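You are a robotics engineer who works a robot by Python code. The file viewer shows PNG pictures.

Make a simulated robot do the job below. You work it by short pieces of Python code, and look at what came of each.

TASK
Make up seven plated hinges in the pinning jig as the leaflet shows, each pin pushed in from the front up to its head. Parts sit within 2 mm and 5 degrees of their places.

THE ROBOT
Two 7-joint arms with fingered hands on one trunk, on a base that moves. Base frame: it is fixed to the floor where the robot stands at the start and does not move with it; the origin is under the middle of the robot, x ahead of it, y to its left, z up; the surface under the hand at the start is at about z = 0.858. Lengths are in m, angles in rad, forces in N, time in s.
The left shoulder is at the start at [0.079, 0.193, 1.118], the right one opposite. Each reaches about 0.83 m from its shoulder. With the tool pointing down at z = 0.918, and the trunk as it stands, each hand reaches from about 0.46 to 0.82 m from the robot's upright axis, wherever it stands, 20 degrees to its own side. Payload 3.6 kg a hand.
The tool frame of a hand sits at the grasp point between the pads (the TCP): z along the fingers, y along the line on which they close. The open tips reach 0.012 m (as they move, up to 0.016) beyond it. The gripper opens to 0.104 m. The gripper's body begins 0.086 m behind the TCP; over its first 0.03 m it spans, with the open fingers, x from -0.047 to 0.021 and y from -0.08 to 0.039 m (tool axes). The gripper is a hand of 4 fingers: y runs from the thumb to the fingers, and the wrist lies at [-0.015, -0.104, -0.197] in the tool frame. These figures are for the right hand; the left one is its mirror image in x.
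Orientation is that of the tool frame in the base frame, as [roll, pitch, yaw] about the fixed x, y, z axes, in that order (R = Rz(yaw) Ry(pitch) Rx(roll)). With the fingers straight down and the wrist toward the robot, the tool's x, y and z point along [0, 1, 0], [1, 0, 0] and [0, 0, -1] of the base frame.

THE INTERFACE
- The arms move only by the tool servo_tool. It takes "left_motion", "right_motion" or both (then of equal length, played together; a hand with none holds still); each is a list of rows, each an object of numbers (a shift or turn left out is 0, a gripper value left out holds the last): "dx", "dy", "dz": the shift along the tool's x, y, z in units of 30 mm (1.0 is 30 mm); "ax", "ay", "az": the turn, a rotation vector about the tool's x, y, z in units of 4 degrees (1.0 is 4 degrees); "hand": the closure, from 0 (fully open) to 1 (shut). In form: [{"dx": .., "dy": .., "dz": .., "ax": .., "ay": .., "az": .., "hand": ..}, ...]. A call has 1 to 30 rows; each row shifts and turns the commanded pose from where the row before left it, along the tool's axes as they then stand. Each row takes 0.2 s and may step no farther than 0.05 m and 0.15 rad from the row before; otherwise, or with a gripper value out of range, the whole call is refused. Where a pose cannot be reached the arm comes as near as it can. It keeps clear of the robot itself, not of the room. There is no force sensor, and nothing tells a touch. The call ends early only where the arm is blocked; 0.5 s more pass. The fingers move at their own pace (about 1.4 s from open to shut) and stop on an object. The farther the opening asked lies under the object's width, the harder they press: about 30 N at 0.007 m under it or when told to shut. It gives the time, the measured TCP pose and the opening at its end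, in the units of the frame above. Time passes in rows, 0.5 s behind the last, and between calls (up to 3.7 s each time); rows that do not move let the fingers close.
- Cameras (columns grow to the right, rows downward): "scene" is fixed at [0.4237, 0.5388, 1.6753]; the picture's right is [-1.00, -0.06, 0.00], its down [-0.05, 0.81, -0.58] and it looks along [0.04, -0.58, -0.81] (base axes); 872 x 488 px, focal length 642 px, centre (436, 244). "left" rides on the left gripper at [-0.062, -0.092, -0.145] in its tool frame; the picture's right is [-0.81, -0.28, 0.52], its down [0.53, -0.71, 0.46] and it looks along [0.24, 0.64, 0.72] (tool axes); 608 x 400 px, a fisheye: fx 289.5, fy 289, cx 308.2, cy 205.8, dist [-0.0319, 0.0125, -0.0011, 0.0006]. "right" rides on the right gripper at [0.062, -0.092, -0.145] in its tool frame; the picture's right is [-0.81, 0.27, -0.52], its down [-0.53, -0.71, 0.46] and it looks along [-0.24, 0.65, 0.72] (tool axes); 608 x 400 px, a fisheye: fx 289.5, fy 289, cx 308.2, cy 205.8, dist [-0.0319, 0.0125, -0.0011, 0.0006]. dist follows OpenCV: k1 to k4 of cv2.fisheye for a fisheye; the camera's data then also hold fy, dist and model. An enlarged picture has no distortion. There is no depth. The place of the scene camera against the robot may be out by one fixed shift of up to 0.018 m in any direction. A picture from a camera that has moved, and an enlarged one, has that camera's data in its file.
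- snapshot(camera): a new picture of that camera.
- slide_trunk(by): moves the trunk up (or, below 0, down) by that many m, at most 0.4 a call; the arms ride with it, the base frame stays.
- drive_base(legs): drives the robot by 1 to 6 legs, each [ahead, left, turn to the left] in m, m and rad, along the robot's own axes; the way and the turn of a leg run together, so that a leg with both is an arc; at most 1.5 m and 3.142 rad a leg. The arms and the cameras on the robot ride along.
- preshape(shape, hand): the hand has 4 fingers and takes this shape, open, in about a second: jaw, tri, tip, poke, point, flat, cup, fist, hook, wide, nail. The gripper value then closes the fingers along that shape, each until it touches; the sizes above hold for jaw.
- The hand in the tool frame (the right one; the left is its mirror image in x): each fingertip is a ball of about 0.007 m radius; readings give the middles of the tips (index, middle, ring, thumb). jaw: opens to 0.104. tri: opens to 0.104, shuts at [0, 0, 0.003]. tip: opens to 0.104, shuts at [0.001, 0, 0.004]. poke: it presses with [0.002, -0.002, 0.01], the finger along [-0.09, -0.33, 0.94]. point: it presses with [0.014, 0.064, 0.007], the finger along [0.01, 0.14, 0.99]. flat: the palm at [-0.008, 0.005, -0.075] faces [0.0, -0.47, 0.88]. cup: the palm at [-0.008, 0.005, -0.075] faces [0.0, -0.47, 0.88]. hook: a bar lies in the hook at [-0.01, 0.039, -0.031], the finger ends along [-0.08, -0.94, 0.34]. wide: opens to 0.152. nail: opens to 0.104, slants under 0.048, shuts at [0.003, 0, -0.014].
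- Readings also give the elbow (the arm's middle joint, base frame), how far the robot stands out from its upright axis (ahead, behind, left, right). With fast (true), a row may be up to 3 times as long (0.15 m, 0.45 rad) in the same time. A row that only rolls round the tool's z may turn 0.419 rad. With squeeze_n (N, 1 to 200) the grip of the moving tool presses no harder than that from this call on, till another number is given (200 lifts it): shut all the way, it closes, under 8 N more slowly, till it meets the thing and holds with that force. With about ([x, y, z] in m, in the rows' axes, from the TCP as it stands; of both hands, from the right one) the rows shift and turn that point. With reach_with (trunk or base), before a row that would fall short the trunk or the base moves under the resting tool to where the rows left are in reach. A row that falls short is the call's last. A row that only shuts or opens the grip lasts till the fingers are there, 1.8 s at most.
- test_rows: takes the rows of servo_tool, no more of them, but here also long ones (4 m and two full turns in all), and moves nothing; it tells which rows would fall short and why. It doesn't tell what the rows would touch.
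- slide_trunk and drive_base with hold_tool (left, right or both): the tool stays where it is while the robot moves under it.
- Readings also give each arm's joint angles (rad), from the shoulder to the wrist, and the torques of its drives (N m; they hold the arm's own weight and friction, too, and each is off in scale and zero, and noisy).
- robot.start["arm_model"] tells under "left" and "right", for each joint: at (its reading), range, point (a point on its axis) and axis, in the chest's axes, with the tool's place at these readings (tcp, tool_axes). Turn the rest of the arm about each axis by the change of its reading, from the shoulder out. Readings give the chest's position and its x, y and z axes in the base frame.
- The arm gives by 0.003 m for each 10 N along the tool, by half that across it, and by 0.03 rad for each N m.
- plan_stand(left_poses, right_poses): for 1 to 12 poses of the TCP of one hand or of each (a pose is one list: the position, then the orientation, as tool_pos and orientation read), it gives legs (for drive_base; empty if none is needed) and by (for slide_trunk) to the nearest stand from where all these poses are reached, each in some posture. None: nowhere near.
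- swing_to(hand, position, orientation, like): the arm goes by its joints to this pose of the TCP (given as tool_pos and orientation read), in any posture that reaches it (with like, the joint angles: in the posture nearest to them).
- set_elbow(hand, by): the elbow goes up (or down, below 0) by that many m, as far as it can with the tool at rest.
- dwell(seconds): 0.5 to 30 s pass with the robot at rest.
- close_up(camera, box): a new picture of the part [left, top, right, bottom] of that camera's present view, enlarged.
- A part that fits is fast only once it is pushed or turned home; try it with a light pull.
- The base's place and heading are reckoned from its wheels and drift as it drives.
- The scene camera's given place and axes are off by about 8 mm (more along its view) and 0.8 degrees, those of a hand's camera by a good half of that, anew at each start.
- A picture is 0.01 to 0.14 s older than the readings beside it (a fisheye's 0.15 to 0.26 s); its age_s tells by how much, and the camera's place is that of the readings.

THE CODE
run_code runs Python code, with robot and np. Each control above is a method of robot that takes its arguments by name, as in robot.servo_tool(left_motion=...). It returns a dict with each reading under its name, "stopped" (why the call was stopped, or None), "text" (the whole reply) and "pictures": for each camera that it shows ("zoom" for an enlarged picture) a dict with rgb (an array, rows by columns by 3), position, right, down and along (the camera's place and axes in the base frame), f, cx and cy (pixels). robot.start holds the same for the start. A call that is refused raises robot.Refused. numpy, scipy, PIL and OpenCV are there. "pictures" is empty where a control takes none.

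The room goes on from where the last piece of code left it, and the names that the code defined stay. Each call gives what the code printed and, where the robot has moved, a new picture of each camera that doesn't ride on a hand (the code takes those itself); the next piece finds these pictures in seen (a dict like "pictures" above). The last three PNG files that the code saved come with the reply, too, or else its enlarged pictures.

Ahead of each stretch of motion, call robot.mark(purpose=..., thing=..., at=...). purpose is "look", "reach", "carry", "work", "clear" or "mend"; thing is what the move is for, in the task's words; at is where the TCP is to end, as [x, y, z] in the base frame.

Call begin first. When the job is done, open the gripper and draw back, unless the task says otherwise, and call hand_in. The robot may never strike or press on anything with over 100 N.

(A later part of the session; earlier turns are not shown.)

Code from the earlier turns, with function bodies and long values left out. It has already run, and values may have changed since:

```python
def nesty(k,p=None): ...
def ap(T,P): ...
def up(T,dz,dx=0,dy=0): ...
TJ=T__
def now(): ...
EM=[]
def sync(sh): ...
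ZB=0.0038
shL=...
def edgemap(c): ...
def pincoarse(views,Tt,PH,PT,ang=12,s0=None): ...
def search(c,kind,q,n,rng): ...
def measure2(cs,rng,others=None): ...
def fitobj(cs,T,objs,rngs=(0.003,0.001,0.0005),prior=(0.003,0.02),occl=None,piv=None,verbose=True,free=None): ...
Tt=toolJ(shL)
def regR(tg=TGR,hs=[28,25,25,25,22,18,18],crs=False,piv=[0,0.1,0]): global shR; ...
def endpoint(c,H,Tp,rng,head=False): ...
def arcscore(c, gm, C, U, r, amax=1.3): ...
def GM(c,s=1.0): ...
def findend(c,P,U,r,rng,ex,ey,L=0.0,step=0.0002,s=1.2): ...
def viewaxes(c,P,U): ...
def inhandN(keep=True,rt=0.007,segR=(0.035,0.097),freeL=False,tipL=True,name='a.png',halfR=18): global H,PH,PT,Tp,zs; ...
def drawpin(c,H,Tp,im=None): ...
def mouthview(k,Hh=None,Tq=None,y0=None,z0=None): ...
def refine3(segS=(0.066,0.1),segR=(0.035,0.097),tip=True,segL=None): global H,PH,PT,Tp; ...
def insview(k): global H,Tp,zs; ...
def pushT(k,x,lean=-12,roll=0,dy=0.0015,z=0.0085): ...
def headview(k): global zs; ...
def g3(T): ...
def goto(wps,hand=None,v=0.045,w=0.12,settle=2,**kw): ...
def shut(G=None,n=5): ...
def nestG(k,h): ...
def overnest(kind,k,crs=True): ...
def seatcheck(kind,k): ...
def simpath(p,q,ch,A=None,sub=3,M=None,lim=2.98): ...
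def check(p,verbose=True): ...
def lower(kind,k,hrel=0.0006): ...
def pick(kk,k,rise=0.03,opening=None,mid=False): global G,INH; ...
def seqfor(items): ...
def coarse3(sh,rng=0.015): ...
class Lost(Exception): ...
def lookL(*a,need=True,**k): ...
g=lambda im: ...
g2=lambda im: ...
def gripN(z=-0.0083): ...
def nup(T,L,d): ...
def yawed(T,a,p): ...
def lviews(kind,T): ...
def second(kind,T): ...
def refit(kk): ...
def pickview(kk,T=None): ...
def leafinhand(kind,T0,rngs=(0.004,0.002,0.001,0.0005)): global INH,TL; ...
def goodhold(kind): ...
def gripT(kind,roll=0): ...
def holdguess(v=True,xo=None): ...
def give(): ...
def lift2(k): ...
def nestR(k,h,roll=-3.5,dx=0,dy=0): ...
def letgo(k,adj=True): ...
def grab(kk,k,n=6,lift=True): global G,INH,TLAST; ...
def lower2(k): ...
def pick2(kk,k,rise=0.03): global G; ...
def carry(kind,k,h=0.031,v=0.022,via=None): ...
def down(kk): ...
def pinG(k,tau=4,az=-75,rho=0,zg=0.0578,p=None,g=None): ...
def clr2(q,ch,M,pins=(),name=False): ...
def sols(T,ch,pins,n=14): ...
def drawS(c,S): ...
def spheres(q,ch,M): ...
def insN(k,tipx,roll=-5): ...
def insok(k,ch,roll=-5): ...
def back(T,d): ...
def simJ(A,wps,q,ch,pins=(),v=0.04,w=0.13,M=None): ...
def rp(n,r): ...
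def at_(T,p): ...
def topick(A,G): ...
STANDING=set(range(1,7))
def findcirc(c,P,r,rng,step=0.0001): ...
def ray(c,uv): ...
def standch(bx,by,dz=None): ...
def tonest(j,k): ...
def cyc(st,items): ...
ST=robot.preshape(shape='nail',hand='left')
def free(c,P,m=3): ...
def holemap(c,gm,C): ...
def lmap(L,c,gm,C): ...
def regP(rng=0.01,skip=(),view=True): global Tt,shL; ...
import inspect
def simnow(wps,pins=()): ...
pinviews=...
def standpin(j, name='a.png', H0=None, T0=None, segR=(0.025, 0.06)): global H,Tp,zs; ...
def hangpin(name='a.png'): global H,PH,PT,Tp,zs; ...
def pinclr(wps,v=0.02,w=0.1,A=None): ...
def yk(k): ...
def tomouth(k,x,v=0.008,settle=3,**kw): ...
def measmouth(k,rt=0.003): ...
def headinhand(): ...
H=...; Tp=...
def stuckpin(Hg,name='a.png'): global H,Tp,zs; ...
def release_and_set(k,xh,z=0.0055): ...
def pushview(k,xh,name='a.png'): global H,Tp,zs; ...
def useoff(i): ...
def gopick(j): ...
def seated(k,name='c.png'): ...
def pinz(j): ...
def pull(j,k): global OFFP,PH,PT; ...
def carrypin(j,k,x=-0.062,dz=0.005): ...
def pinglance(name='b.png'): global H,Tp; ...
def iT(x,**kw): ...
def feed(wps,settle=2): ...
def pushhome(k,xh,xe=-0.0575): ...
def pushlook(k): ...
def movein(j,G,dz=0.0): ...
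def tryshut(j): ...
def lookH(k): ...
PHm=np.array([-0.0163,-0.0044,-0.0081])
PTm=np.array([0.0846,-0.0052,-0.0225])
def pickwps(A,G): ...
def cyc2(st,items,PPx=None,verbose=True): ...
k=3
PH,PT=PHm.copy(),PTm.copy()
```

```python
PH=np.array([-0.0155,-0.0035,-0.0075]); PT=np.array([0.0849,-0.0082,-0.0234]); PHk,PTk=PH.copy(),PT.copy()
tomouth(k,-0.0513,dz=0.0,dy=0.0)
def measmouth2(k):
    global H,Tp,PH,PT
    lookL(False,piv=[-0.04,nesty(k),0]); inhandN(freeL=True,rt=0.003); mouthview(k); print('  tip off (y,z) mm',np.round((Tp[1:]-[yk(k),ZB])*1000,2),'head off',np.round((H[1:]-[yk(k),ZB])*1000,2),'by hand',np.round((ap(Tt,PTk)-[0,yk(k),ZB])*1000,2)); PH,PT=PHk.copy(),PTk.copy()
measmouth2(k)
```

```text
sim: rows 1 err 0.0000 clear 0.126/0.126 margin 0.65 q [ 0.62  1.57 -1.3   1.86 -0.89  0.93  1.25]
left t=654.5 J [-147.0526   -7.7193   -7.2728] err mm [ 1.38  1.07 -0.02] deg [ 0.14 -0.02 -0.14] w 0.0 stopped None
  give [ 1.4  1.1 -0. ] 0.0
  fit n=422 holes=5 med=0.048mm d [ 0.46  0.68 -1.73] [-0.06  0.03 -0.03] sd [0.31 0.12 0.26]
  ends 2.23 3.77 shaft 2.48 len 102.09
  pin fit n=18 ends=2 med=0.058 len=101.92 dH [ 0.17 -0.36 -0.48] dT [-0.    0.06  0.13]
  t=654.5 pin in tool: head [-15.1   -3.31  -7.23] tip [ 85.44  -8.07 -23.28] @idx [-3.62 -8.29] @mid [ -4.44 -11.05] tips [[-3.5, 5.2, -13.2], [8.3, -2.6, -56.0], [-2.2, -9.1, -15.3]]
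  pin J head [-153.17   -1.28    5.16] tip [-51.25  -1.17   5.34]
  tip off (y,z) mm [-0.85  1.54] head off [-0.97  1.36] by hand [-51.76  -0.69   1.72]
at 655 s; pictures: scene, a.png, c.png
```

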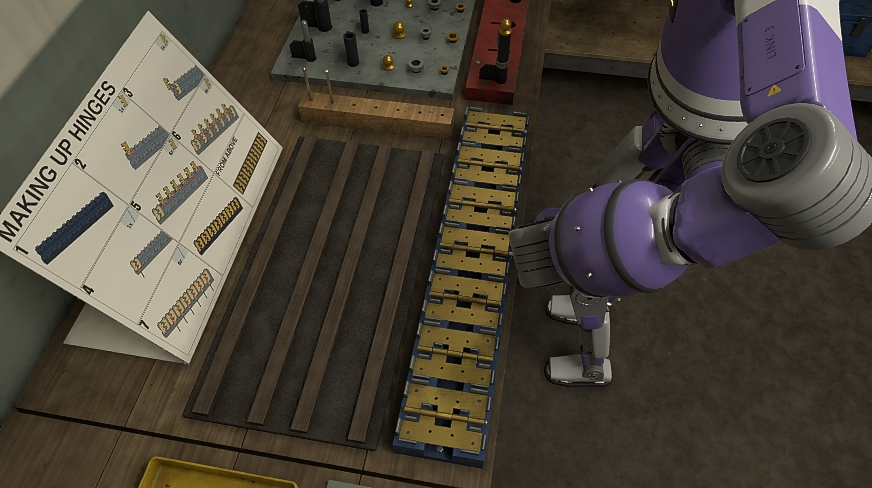

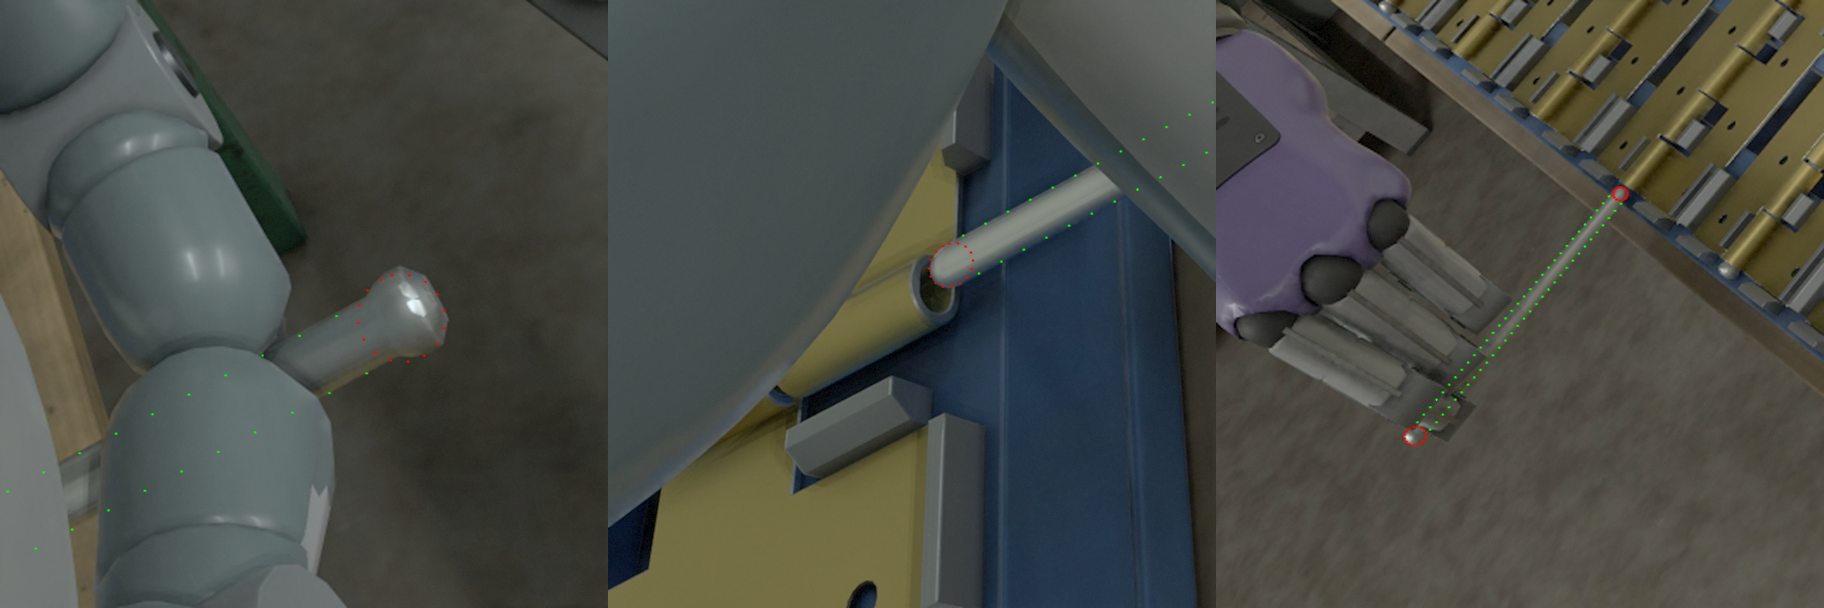

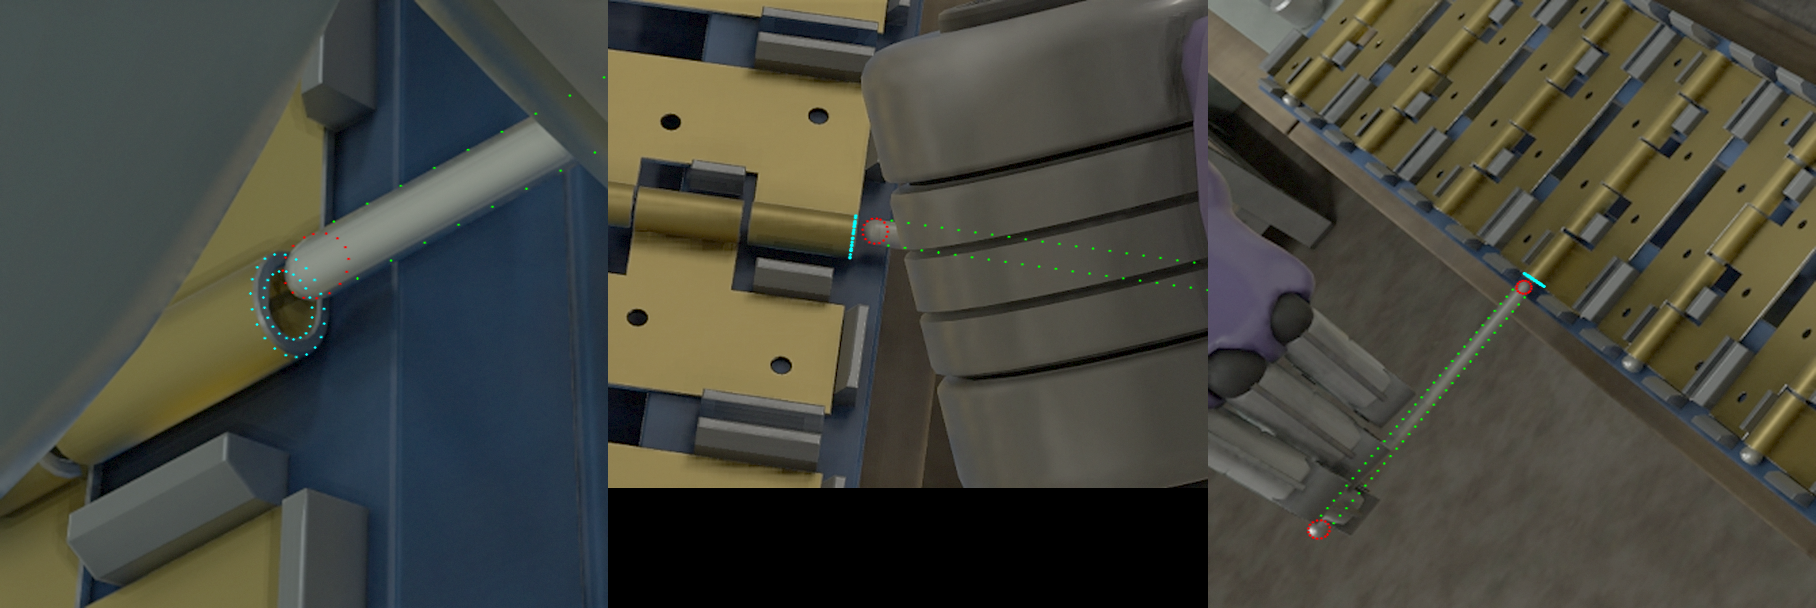

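```python
robot.mark(purpose='work',thing='pin',at=ap(TJ,iT(0.02)[:3,3]).tolist())
feed([(iT(-0.0512,dy=-0.0001,dz=0.0006),0.002),(iT(-0.041,dy=-0.0001,dz=0.0006),0.003)])
```

```text
sim: rows 6 err 0.0000 clear 0.127/0.127 margin 0.65 q [ 0.64  1.55 -1.29  1.84 -0.9   0.94  1.27]
left t=656.2 J [-135.719    -7.3651  -10.1924] err mm [ 1.94  0.66 -1.75] deg [ 0.2  -0.06 -0.12] w 0.0 stopped None
  give [ 1.9  0.7 -1.8] 0.0
  fit n=448 holes=5 med=0.051mm d [-0.89 -0.66  0.85] [-0.01 -0.04 -0.11] sd [0.3  0.13 0.29]
  grip point [-128.6    0.1    3.6] off [ 0.4 -0.2] tip by hand [-40.1   0.2   3.5]
  head [-139.7    2.5    6.4] off [2.8 2.6] tip x -38.0 gap 2.34 scores 2.3 2.0 in tool [-13.9  -5.7 -10.8]
at 656 s; pictures: scene, a.png
```

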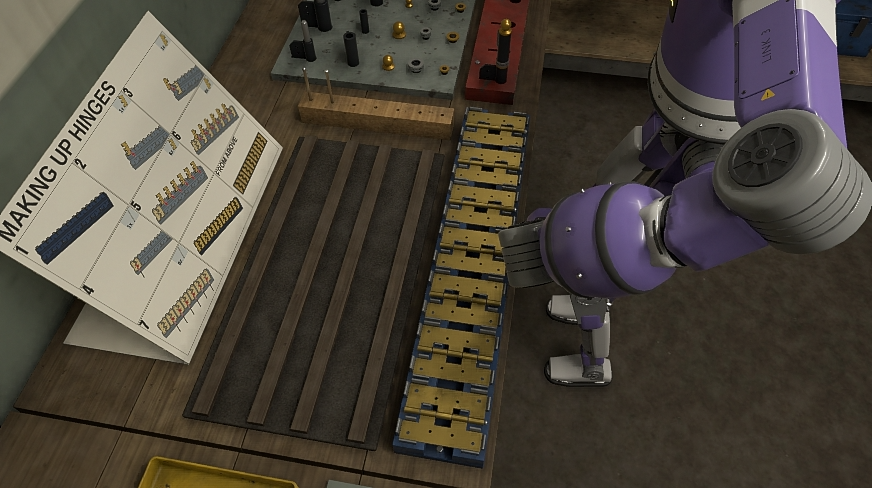

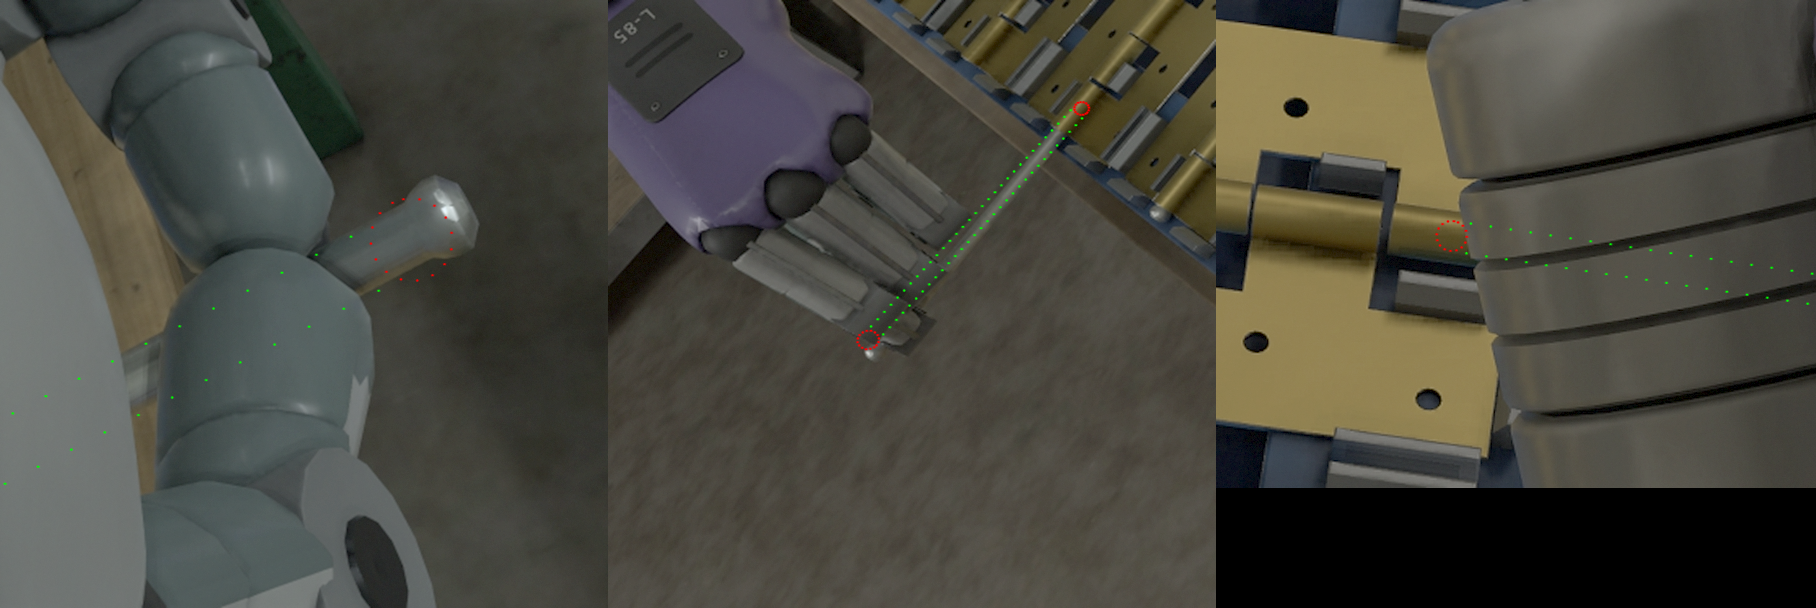

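```python
feed([(iT(-0.03,dz=0.0005,dy=-0.0001),0.004),(iT(-0.002,dz=0.0005,dy=-0.0003),0.005)])
```

```text
sim: rows 10 err 0.0000 clear 0.126/0.126 margin 0.68 q [ 0.7   1.46 -1.24  1.74 -0.94  1.04  1.35]
left t=658.7 J [-98.823   -8.4932  -9.5604] err mm [ 0.65  0.19 -1.43] deg [ 0.22 -0.02 -0.  ] w 0.0 stopped None
  give [ 0.7  0.2 -1.4] 0.0
  fit n=513 holes=7 med=0.059mm d [ 2.67 -0.04 -0.84] [ 0.25 -0.51  0.04] sd [0.35 0.19 0.51]
  grip point [-93.2  -0.5   5.6] off [-0.2  1.8] tip by hand [-4.6 -0.6  4.8]
  head [-106.    -2.2    3.7] off [-1.9 -0.1] tip x -4.3 gap 0.09 scores 2.0 2.5 in tool [-14.7  -2.   -5.4]
at 659 s; pictures: scene, a.png
```

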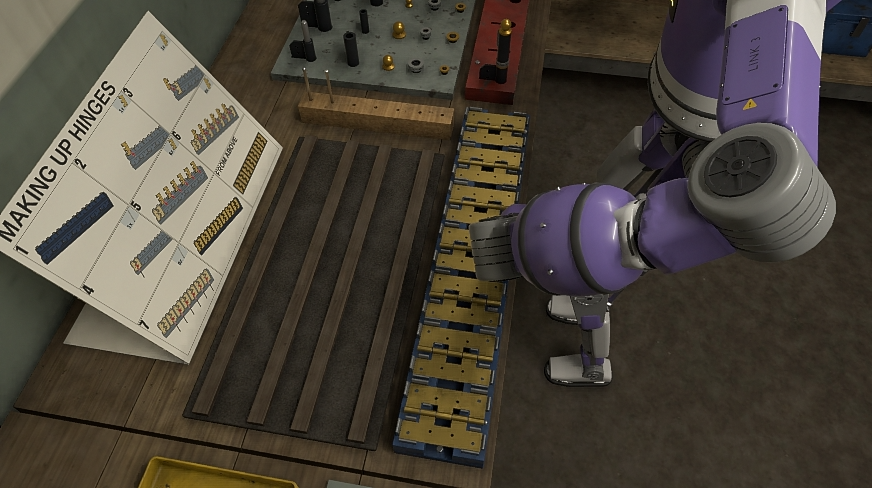

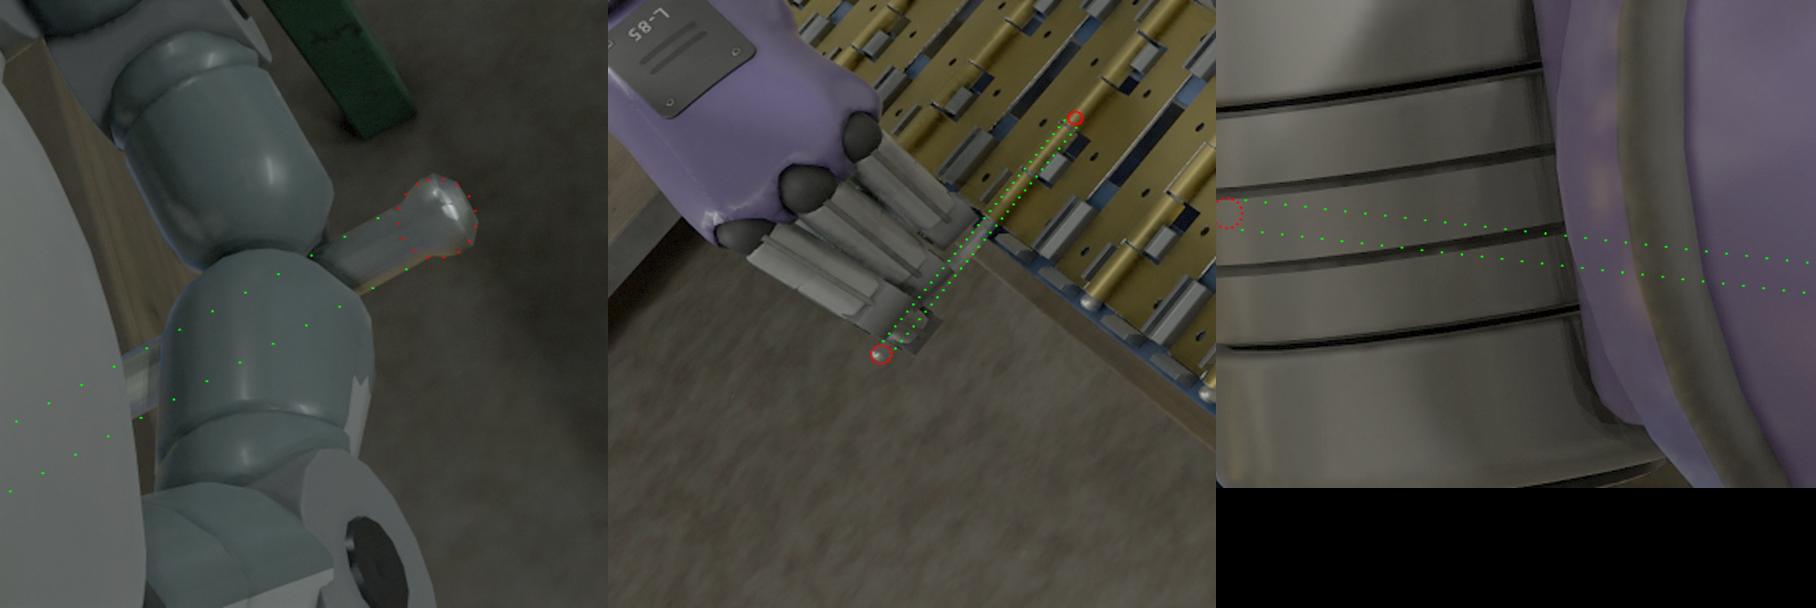

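```python
A0=now(); feed([(up(A0,0.0002,dx=0.005,dy=0.0014),0.003),(up(A0,0.0002,dx=0.024,dy=0.0014),0.005)])
```

```text
sim: rows 8 err 0.0000 clear 0.127/0.127 margin 0.76 q [ 0.73  1.4  -1.22  1.68 -0.96  1.09  1.38]
left t=660.8 J [-74.9937  -6.4531  -7.6992] err mm [0.55 0.72 0.26] deg [ 0.22 -0.02 -0.  ] w 0.0 stopped None
  give [0.6 0.7 0.3] 0.0
  fit n=591 holes=6 med=0.045mm d [-0.12 -0.58  0.27] [-0.35  0.14 -0.1 ] sd [0.19 0.13 0.35]
  grip point [-69.1   1.4   5.5] off [1.7 1.7] tip by hand [19.5  1.5  4.9]
  head [-81.9   0.7   4.6] off [1.  0.8] tip x 19.8 gap 0.05 scores 1.9 2.9 in tool [-14.9  -2.9  -6.5]
at 661 s; pictures: scene, a.png
```

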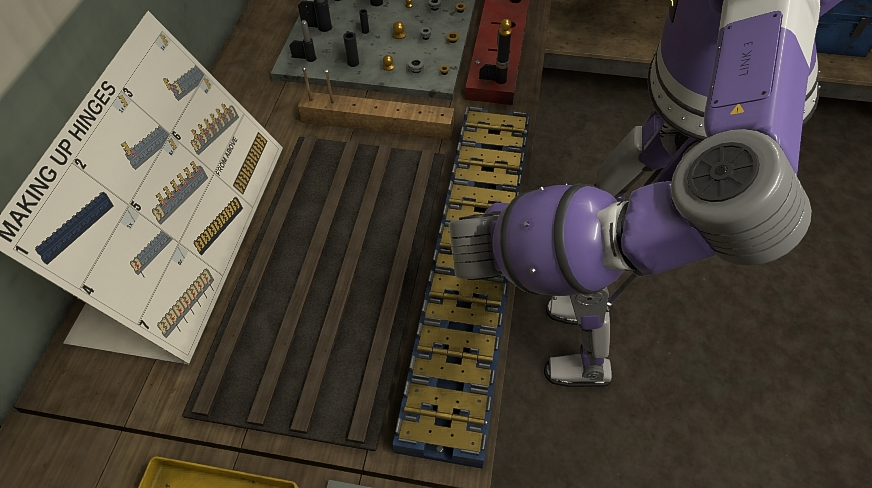

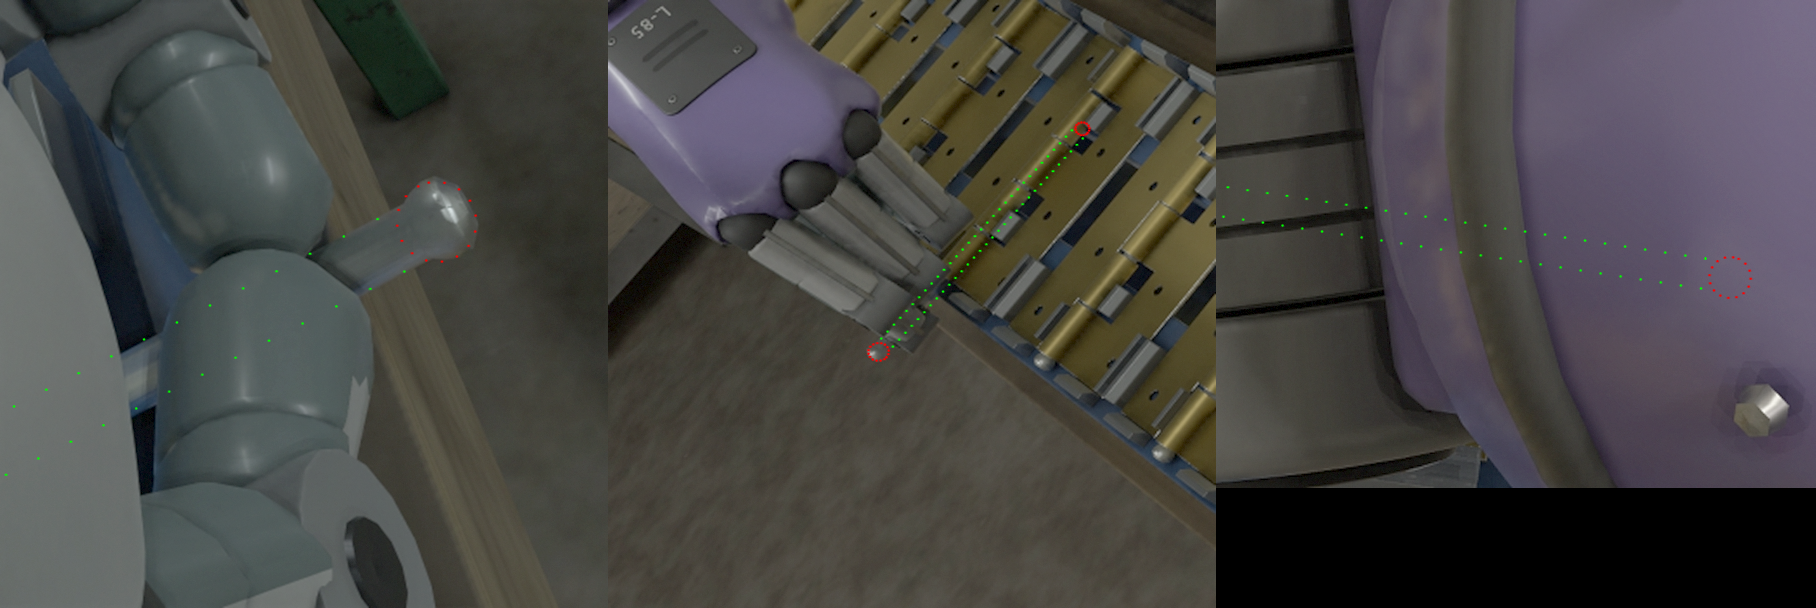

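```python
xh=H[0]; release_and_set(k,xh,z=0.007); lookH(k); pushview(k,xh,'b.png')
```

```text
left t=662.4 J [-75.3033  -6.3896  -7.5986] err mm [0.25 0.82 0.36] deg [ 0.22 -0.02 -0.  ] w 0.0172 stopped None
   sim    n=8 err 0.0002 clr 0.002 jig/7@0 marg 0.58 dq 0.15 [ 0.59  1.67 -1.35  1.94 -0.69  0.55  0.87]
  sim: rows 9 err 0.0002 clear 0.128/0.128 margin 0.58 q [ 0.59  1.67 -1.35  1.94 -0.69  0.55  0.87]
left t=664.7 J [-100.2634   11.9795   -9.0202] err mm [ 1.02 -0.52  1.38] deg [-0.13  0.27  0.15] w 0.0173 stopped None
  give [ 1.  -0.5  1.4] 0.0173 [[-0.0034, 0.0163, -0.0141], [0.0091, -0.0043, -0.047], [0.0255, -0.0069, -0.0555], [-0.0015, -0.0177, -0.0152]]
  fit n=542 holes=6 med=0.058mm d [-0.35  0.93 -0.33] [ 0.05 -0.21  0.11] sd [0.34 0.11 0.28]
  hand was off by [ 0.4 -0.8  0.5] 0.24 deg
  head right [-81.5  -0.3   5.2] 2.1 left [-81.7  -0.3   2.3] 2.0 index [-100.1   -1.     7.2] axis y -0.3
at 665 s; pictures: scene, b.png
```

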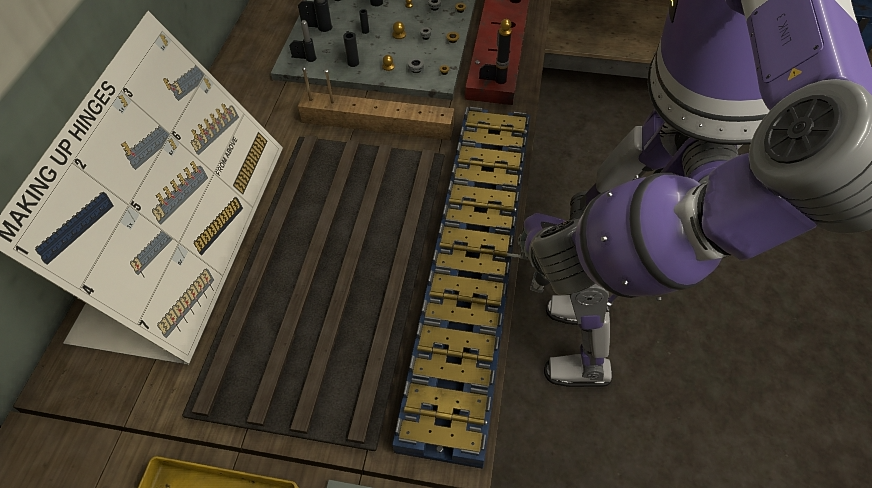

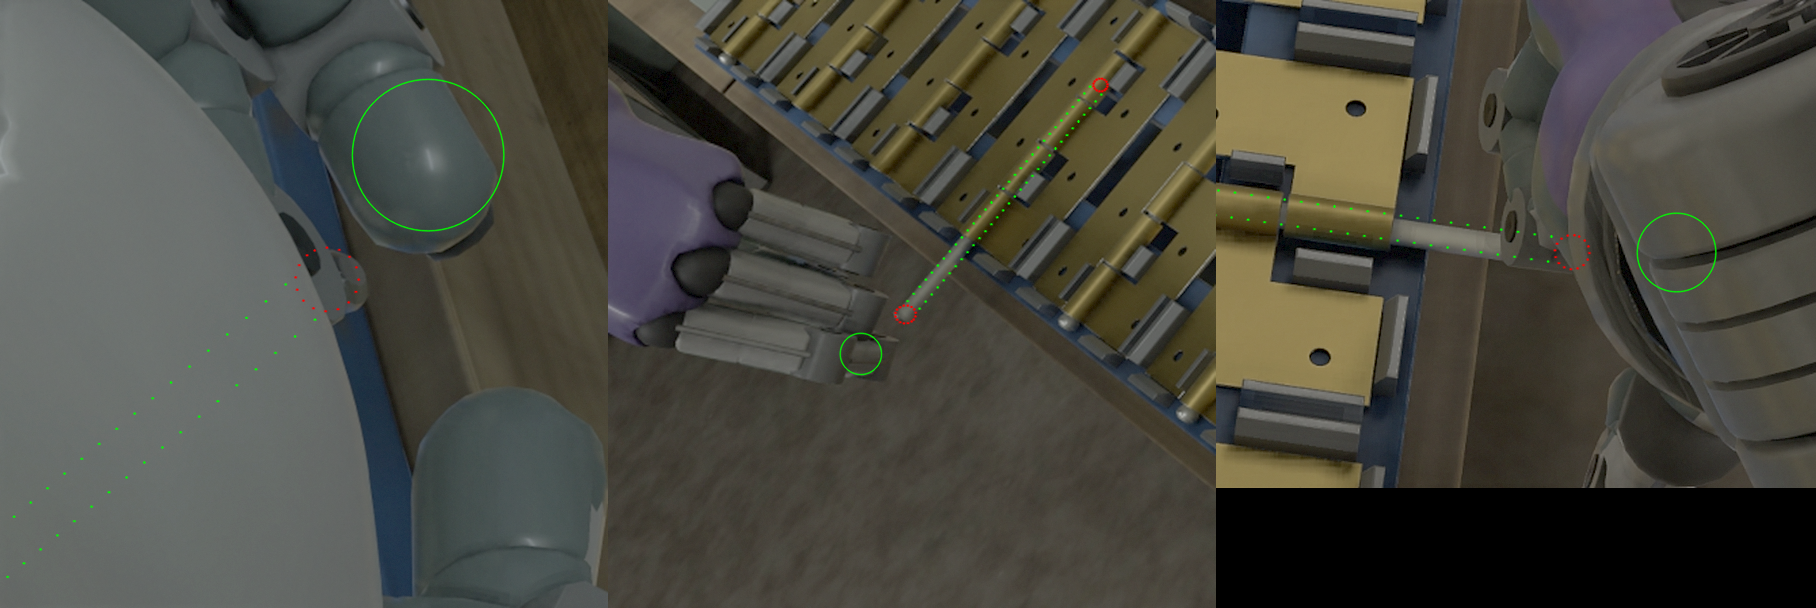

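```python
pushhome(k,xh)
```

```text
sim: rows 12 err 0.0000 clear 0.141/0.141 margin 0.58 q [ 0.62  1.59 -1.26  1.85 -0.8   0.64  1.02]
left t=667.9 J [-60.6996  13.7915  -9.6876] err mm [-1.35  0.53 -0.25] deg [-0.22 -0.03 -0.13] w 0.0157 stopped None
  give [-1.4  0.5 -0.2] [-0.0031, 0.0149, -0.0134]
at 668 s; pictures: scene, a.png
```

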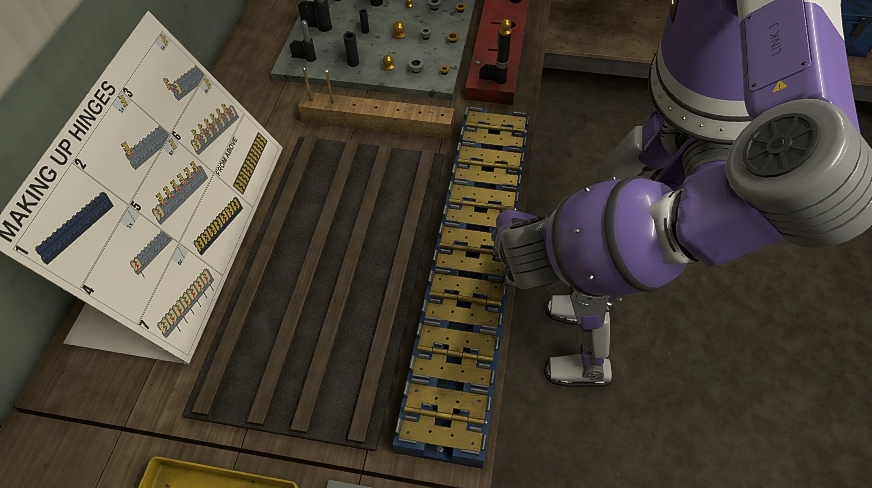

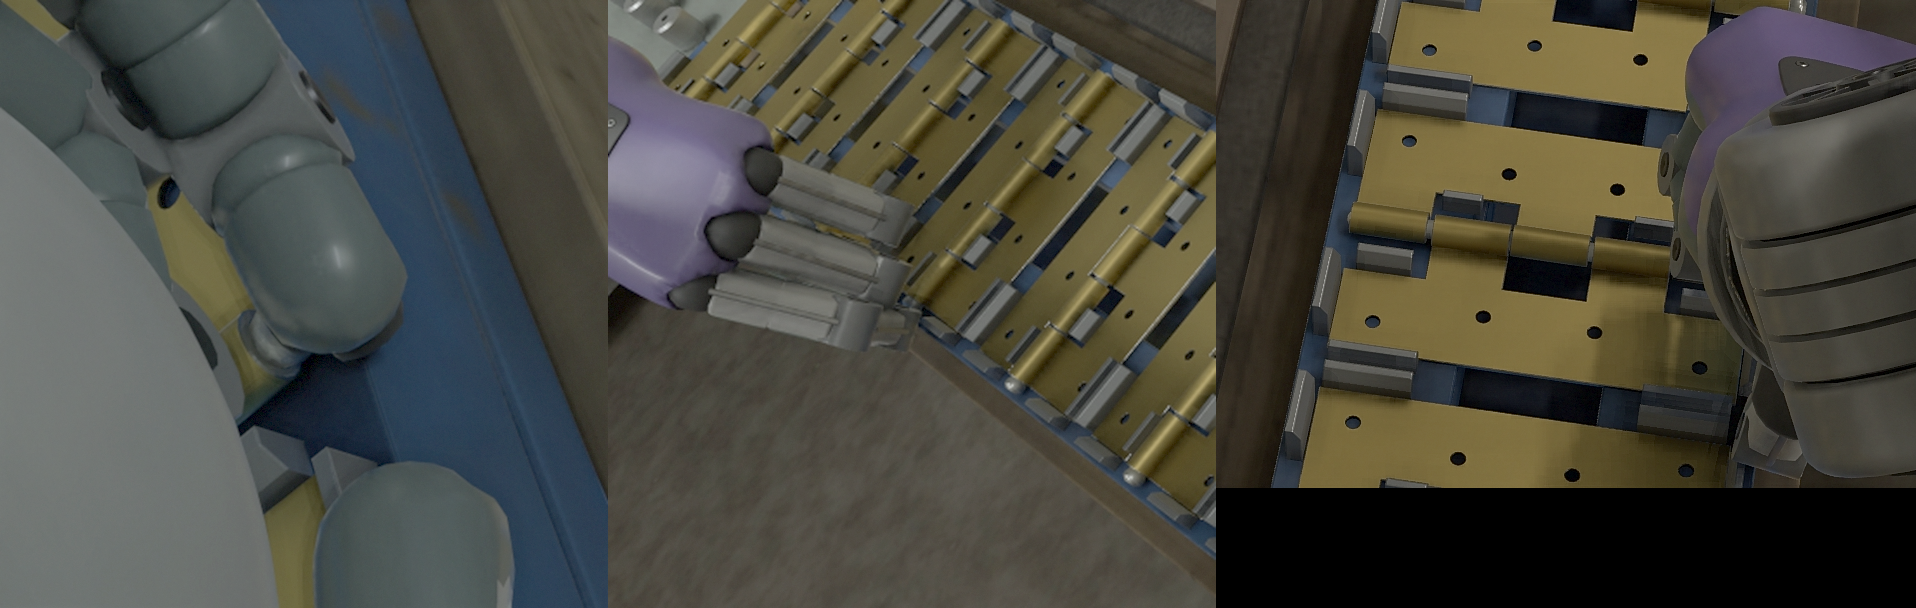

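```python
G=gopick(5)
if G is not None: regP(0.007,view=False); pinviews(5); seated(3)
```

```text
sim    n=24 err 0.0001 clr 0.002 jig/6@0 marg 0.55 dq 0.11 [ 0.73  0.51 -0.91  1.15 -0.02  0.3   2.23]
  least clearance (np.float64(0.029369343817414708), 'pin5/6')
  sim: rows 24 err 0.0002 clear 0.023/0.023 margin 0.55 q [ 0.73  0.51 -0.91  1.15 -0.02  0.3   2.23]
left t=673.4 J [ 280.0899 -268.0781   59.3856] err mm [-1.68 -0.97  0.2 ] deg [-0.22 -0.33 -0.16] w 0.0162 stopped None
  give [-1.7 -1.   0.2] [0.752, 0.517, -0.948, 1.145, 0.073, 0.307, 2.149]
  coarse [2.5 0.5 1.5] score 2.97 of 3
  regP [('hole', 4, 3.2), ('head', 5, 2.7), ('head', 6, 2.1)] res mm [0.01 0.02 0.03] moved [-2.7 -0.4 -1.4] [-0.04  0.03  0.2 ] sd tool [0.15 0.16 0.24]
  pin in tool [ 0.6  2.3 13.6] want [ -3.   -0.3 -11.3] tips [[-3.2, 15.8, -14.1], [-2.4, -17.0, -15.3]]
  head x: right -51.4 (3.0) scene -50.6 (3.3)
at 673 s; pictures: scene, b.png, c.png
```

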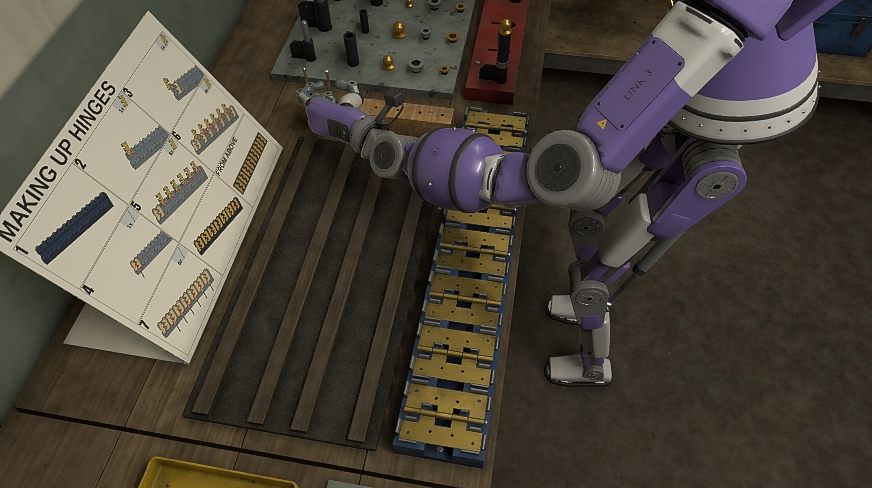

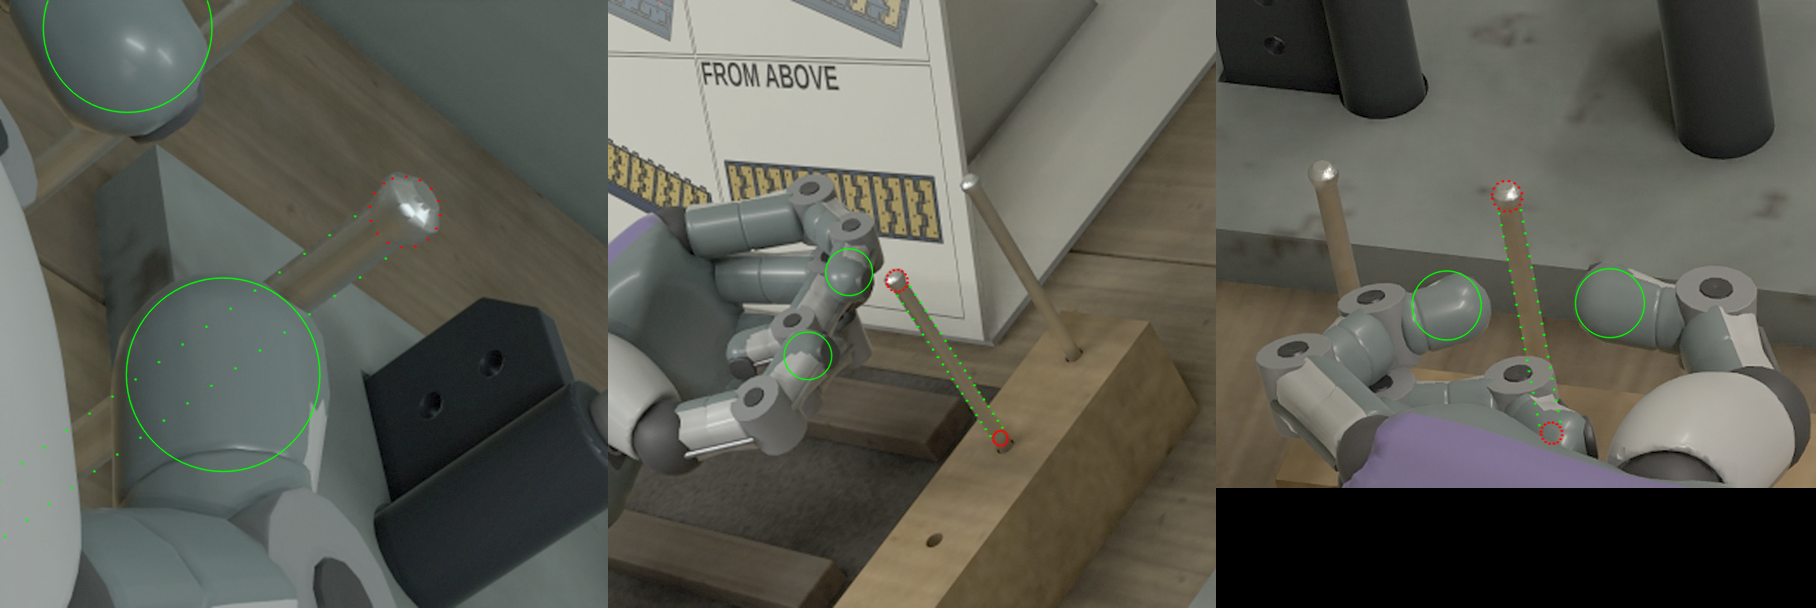

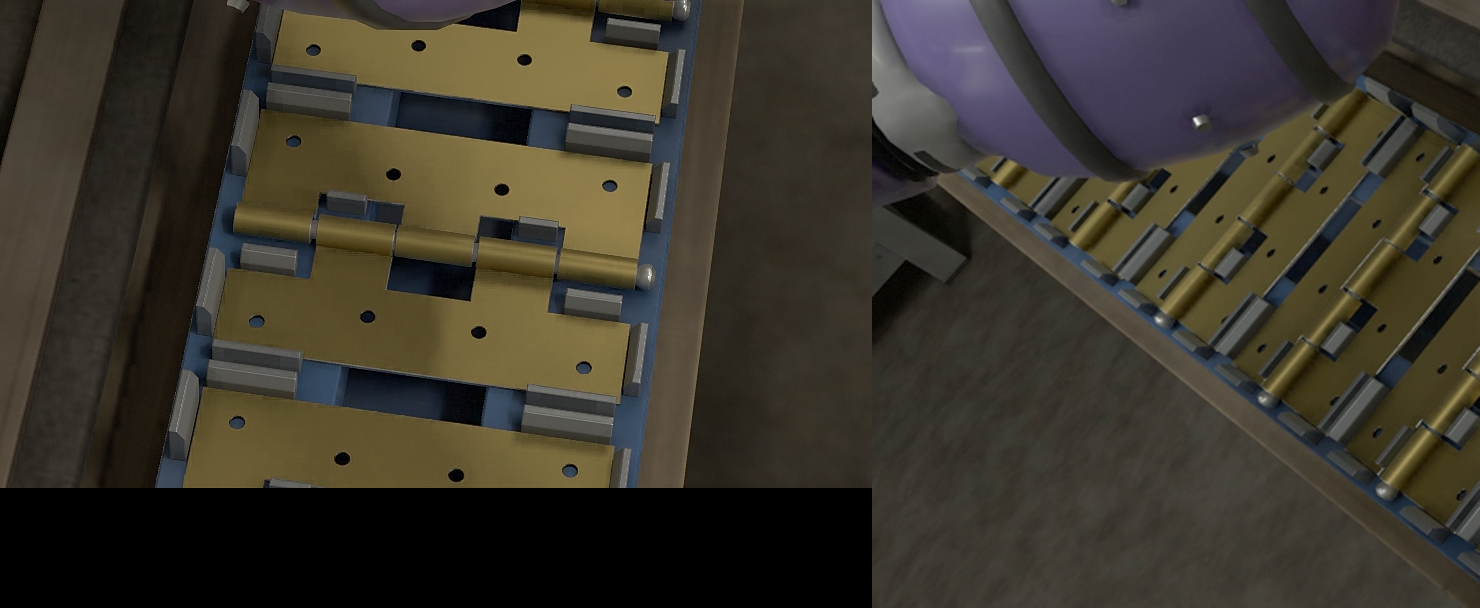

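```python
movein(5,back(G,-0.0004))
```

```text
sim    n=5 err 0.0000 clr 0.006 pin6/6@4 marg 0.84 dq 0.02 [ 0.77  0.44 -0.94  1.07  0.06  0.31  2.12]
   [(0.027, 'pin6/6'), (0.02, 'pin6/6'), (0.013, 'pin6/6'), (0.008, 'pin6/6'), (0.006, 'pin6/6')] no pins (np.float64(0.030720559381586937), 'stops/11')
  sim: rows 5 err 0.0000 clear 0.013/0.013 margin 0.84 q [ 0.77  0.44 -0.94  1.07  0.06  0.31  2.12]
left t=674.9 J [ 291.4223 -292.189    52.421 ] err mm [-0.16 -2.    0.5 ] deg [-0.24  0.13 -0.5 ] w 0.0162 stopped None
  give [-0.2 -2.   0.5]
  coarse [-1.5 -0.5 -1. ] score 2.94 of 3
  regP [('hole', 4, 3.2), ('head', 5, 2.8), ('head', 6, 2.1)] res mm [0.01 0.06 0.05] moved [1.9 0.3 1. ] [ 0.   -0.18  0.2 ] sd tool [0.14 0.14 0.21]
  pin in tool [ -2.   -2.3 -12.5]
  pin in tool [ -2.   -2.3 -12.5] want [ -3.   -0.3 -11.3] tips [[-3.2, 15.8, -14.1], [-2.4, -17.0, -15.3]]
at 675 s; pictures: scene, b.png
```

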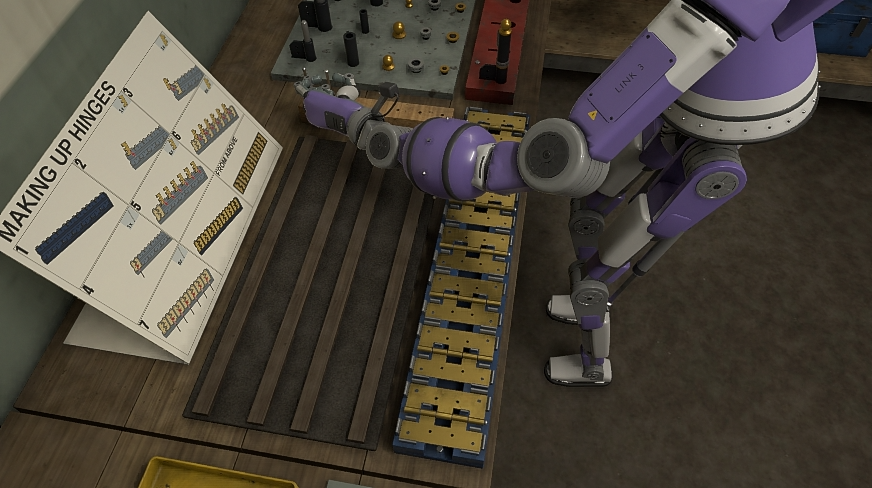

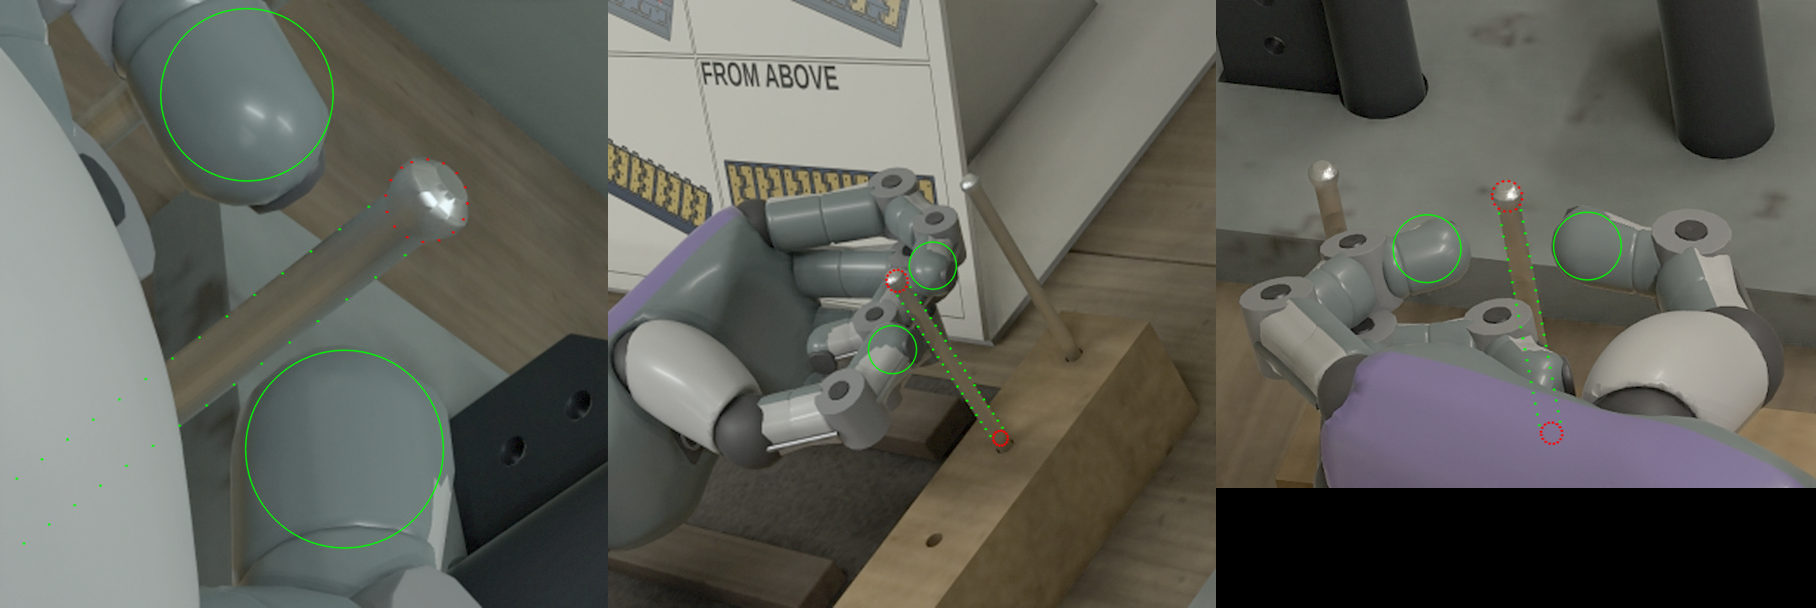

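```python
sync(shL); shut(None,5); print('  give',np.round(give()*1000,1), ST['left_grip_width']); regP(0.003,skip=(5,),view=False); standpin(5)
```

```text
left t=676.8 J [ 291.2872 -291.9028   52.3218] err mm [-0.26 -1.7   0.4 ] deg [-0.24  0.13 -0.5 ] w 0.0 stopped None
  give [-0.3 -1.7  0.4] 0.0
  coarse [0. 0. 0.] score 2.00 of 2
  regP [('hole', 4, 3.2), ('head', 6, 2.1)] res mm [0. 0.] moved [-0.1  0.2 -0.2] [ 0.02 -0.03 -0.03] sd tool [0.18 0.13 0.22]
  head score 2.29 [-2.  -2.5  0. ]
  head score 2.15 [-1.5 -1.7  1.2]
  gap [np.float64(0.09), np.float64(0.09)]
  head [ 288.2 -272.9   72.9] moved [-0.6 -3.7 -0.6] tilt deg [0.4 2.6]
  t=676.8 pin in tool: head [-14.47  -3.56 -10.52] tip [86.82 -4.76 -0.41] @idx [-3.63 -9.92] @mid [-3.84 -8.19] tips [[-4.5, 5.6, -14.1], [9.0, -3.2, -53.1], [-2.6, -10.2, -15.2]]
at 677 s; pictures: scene, a.png
```

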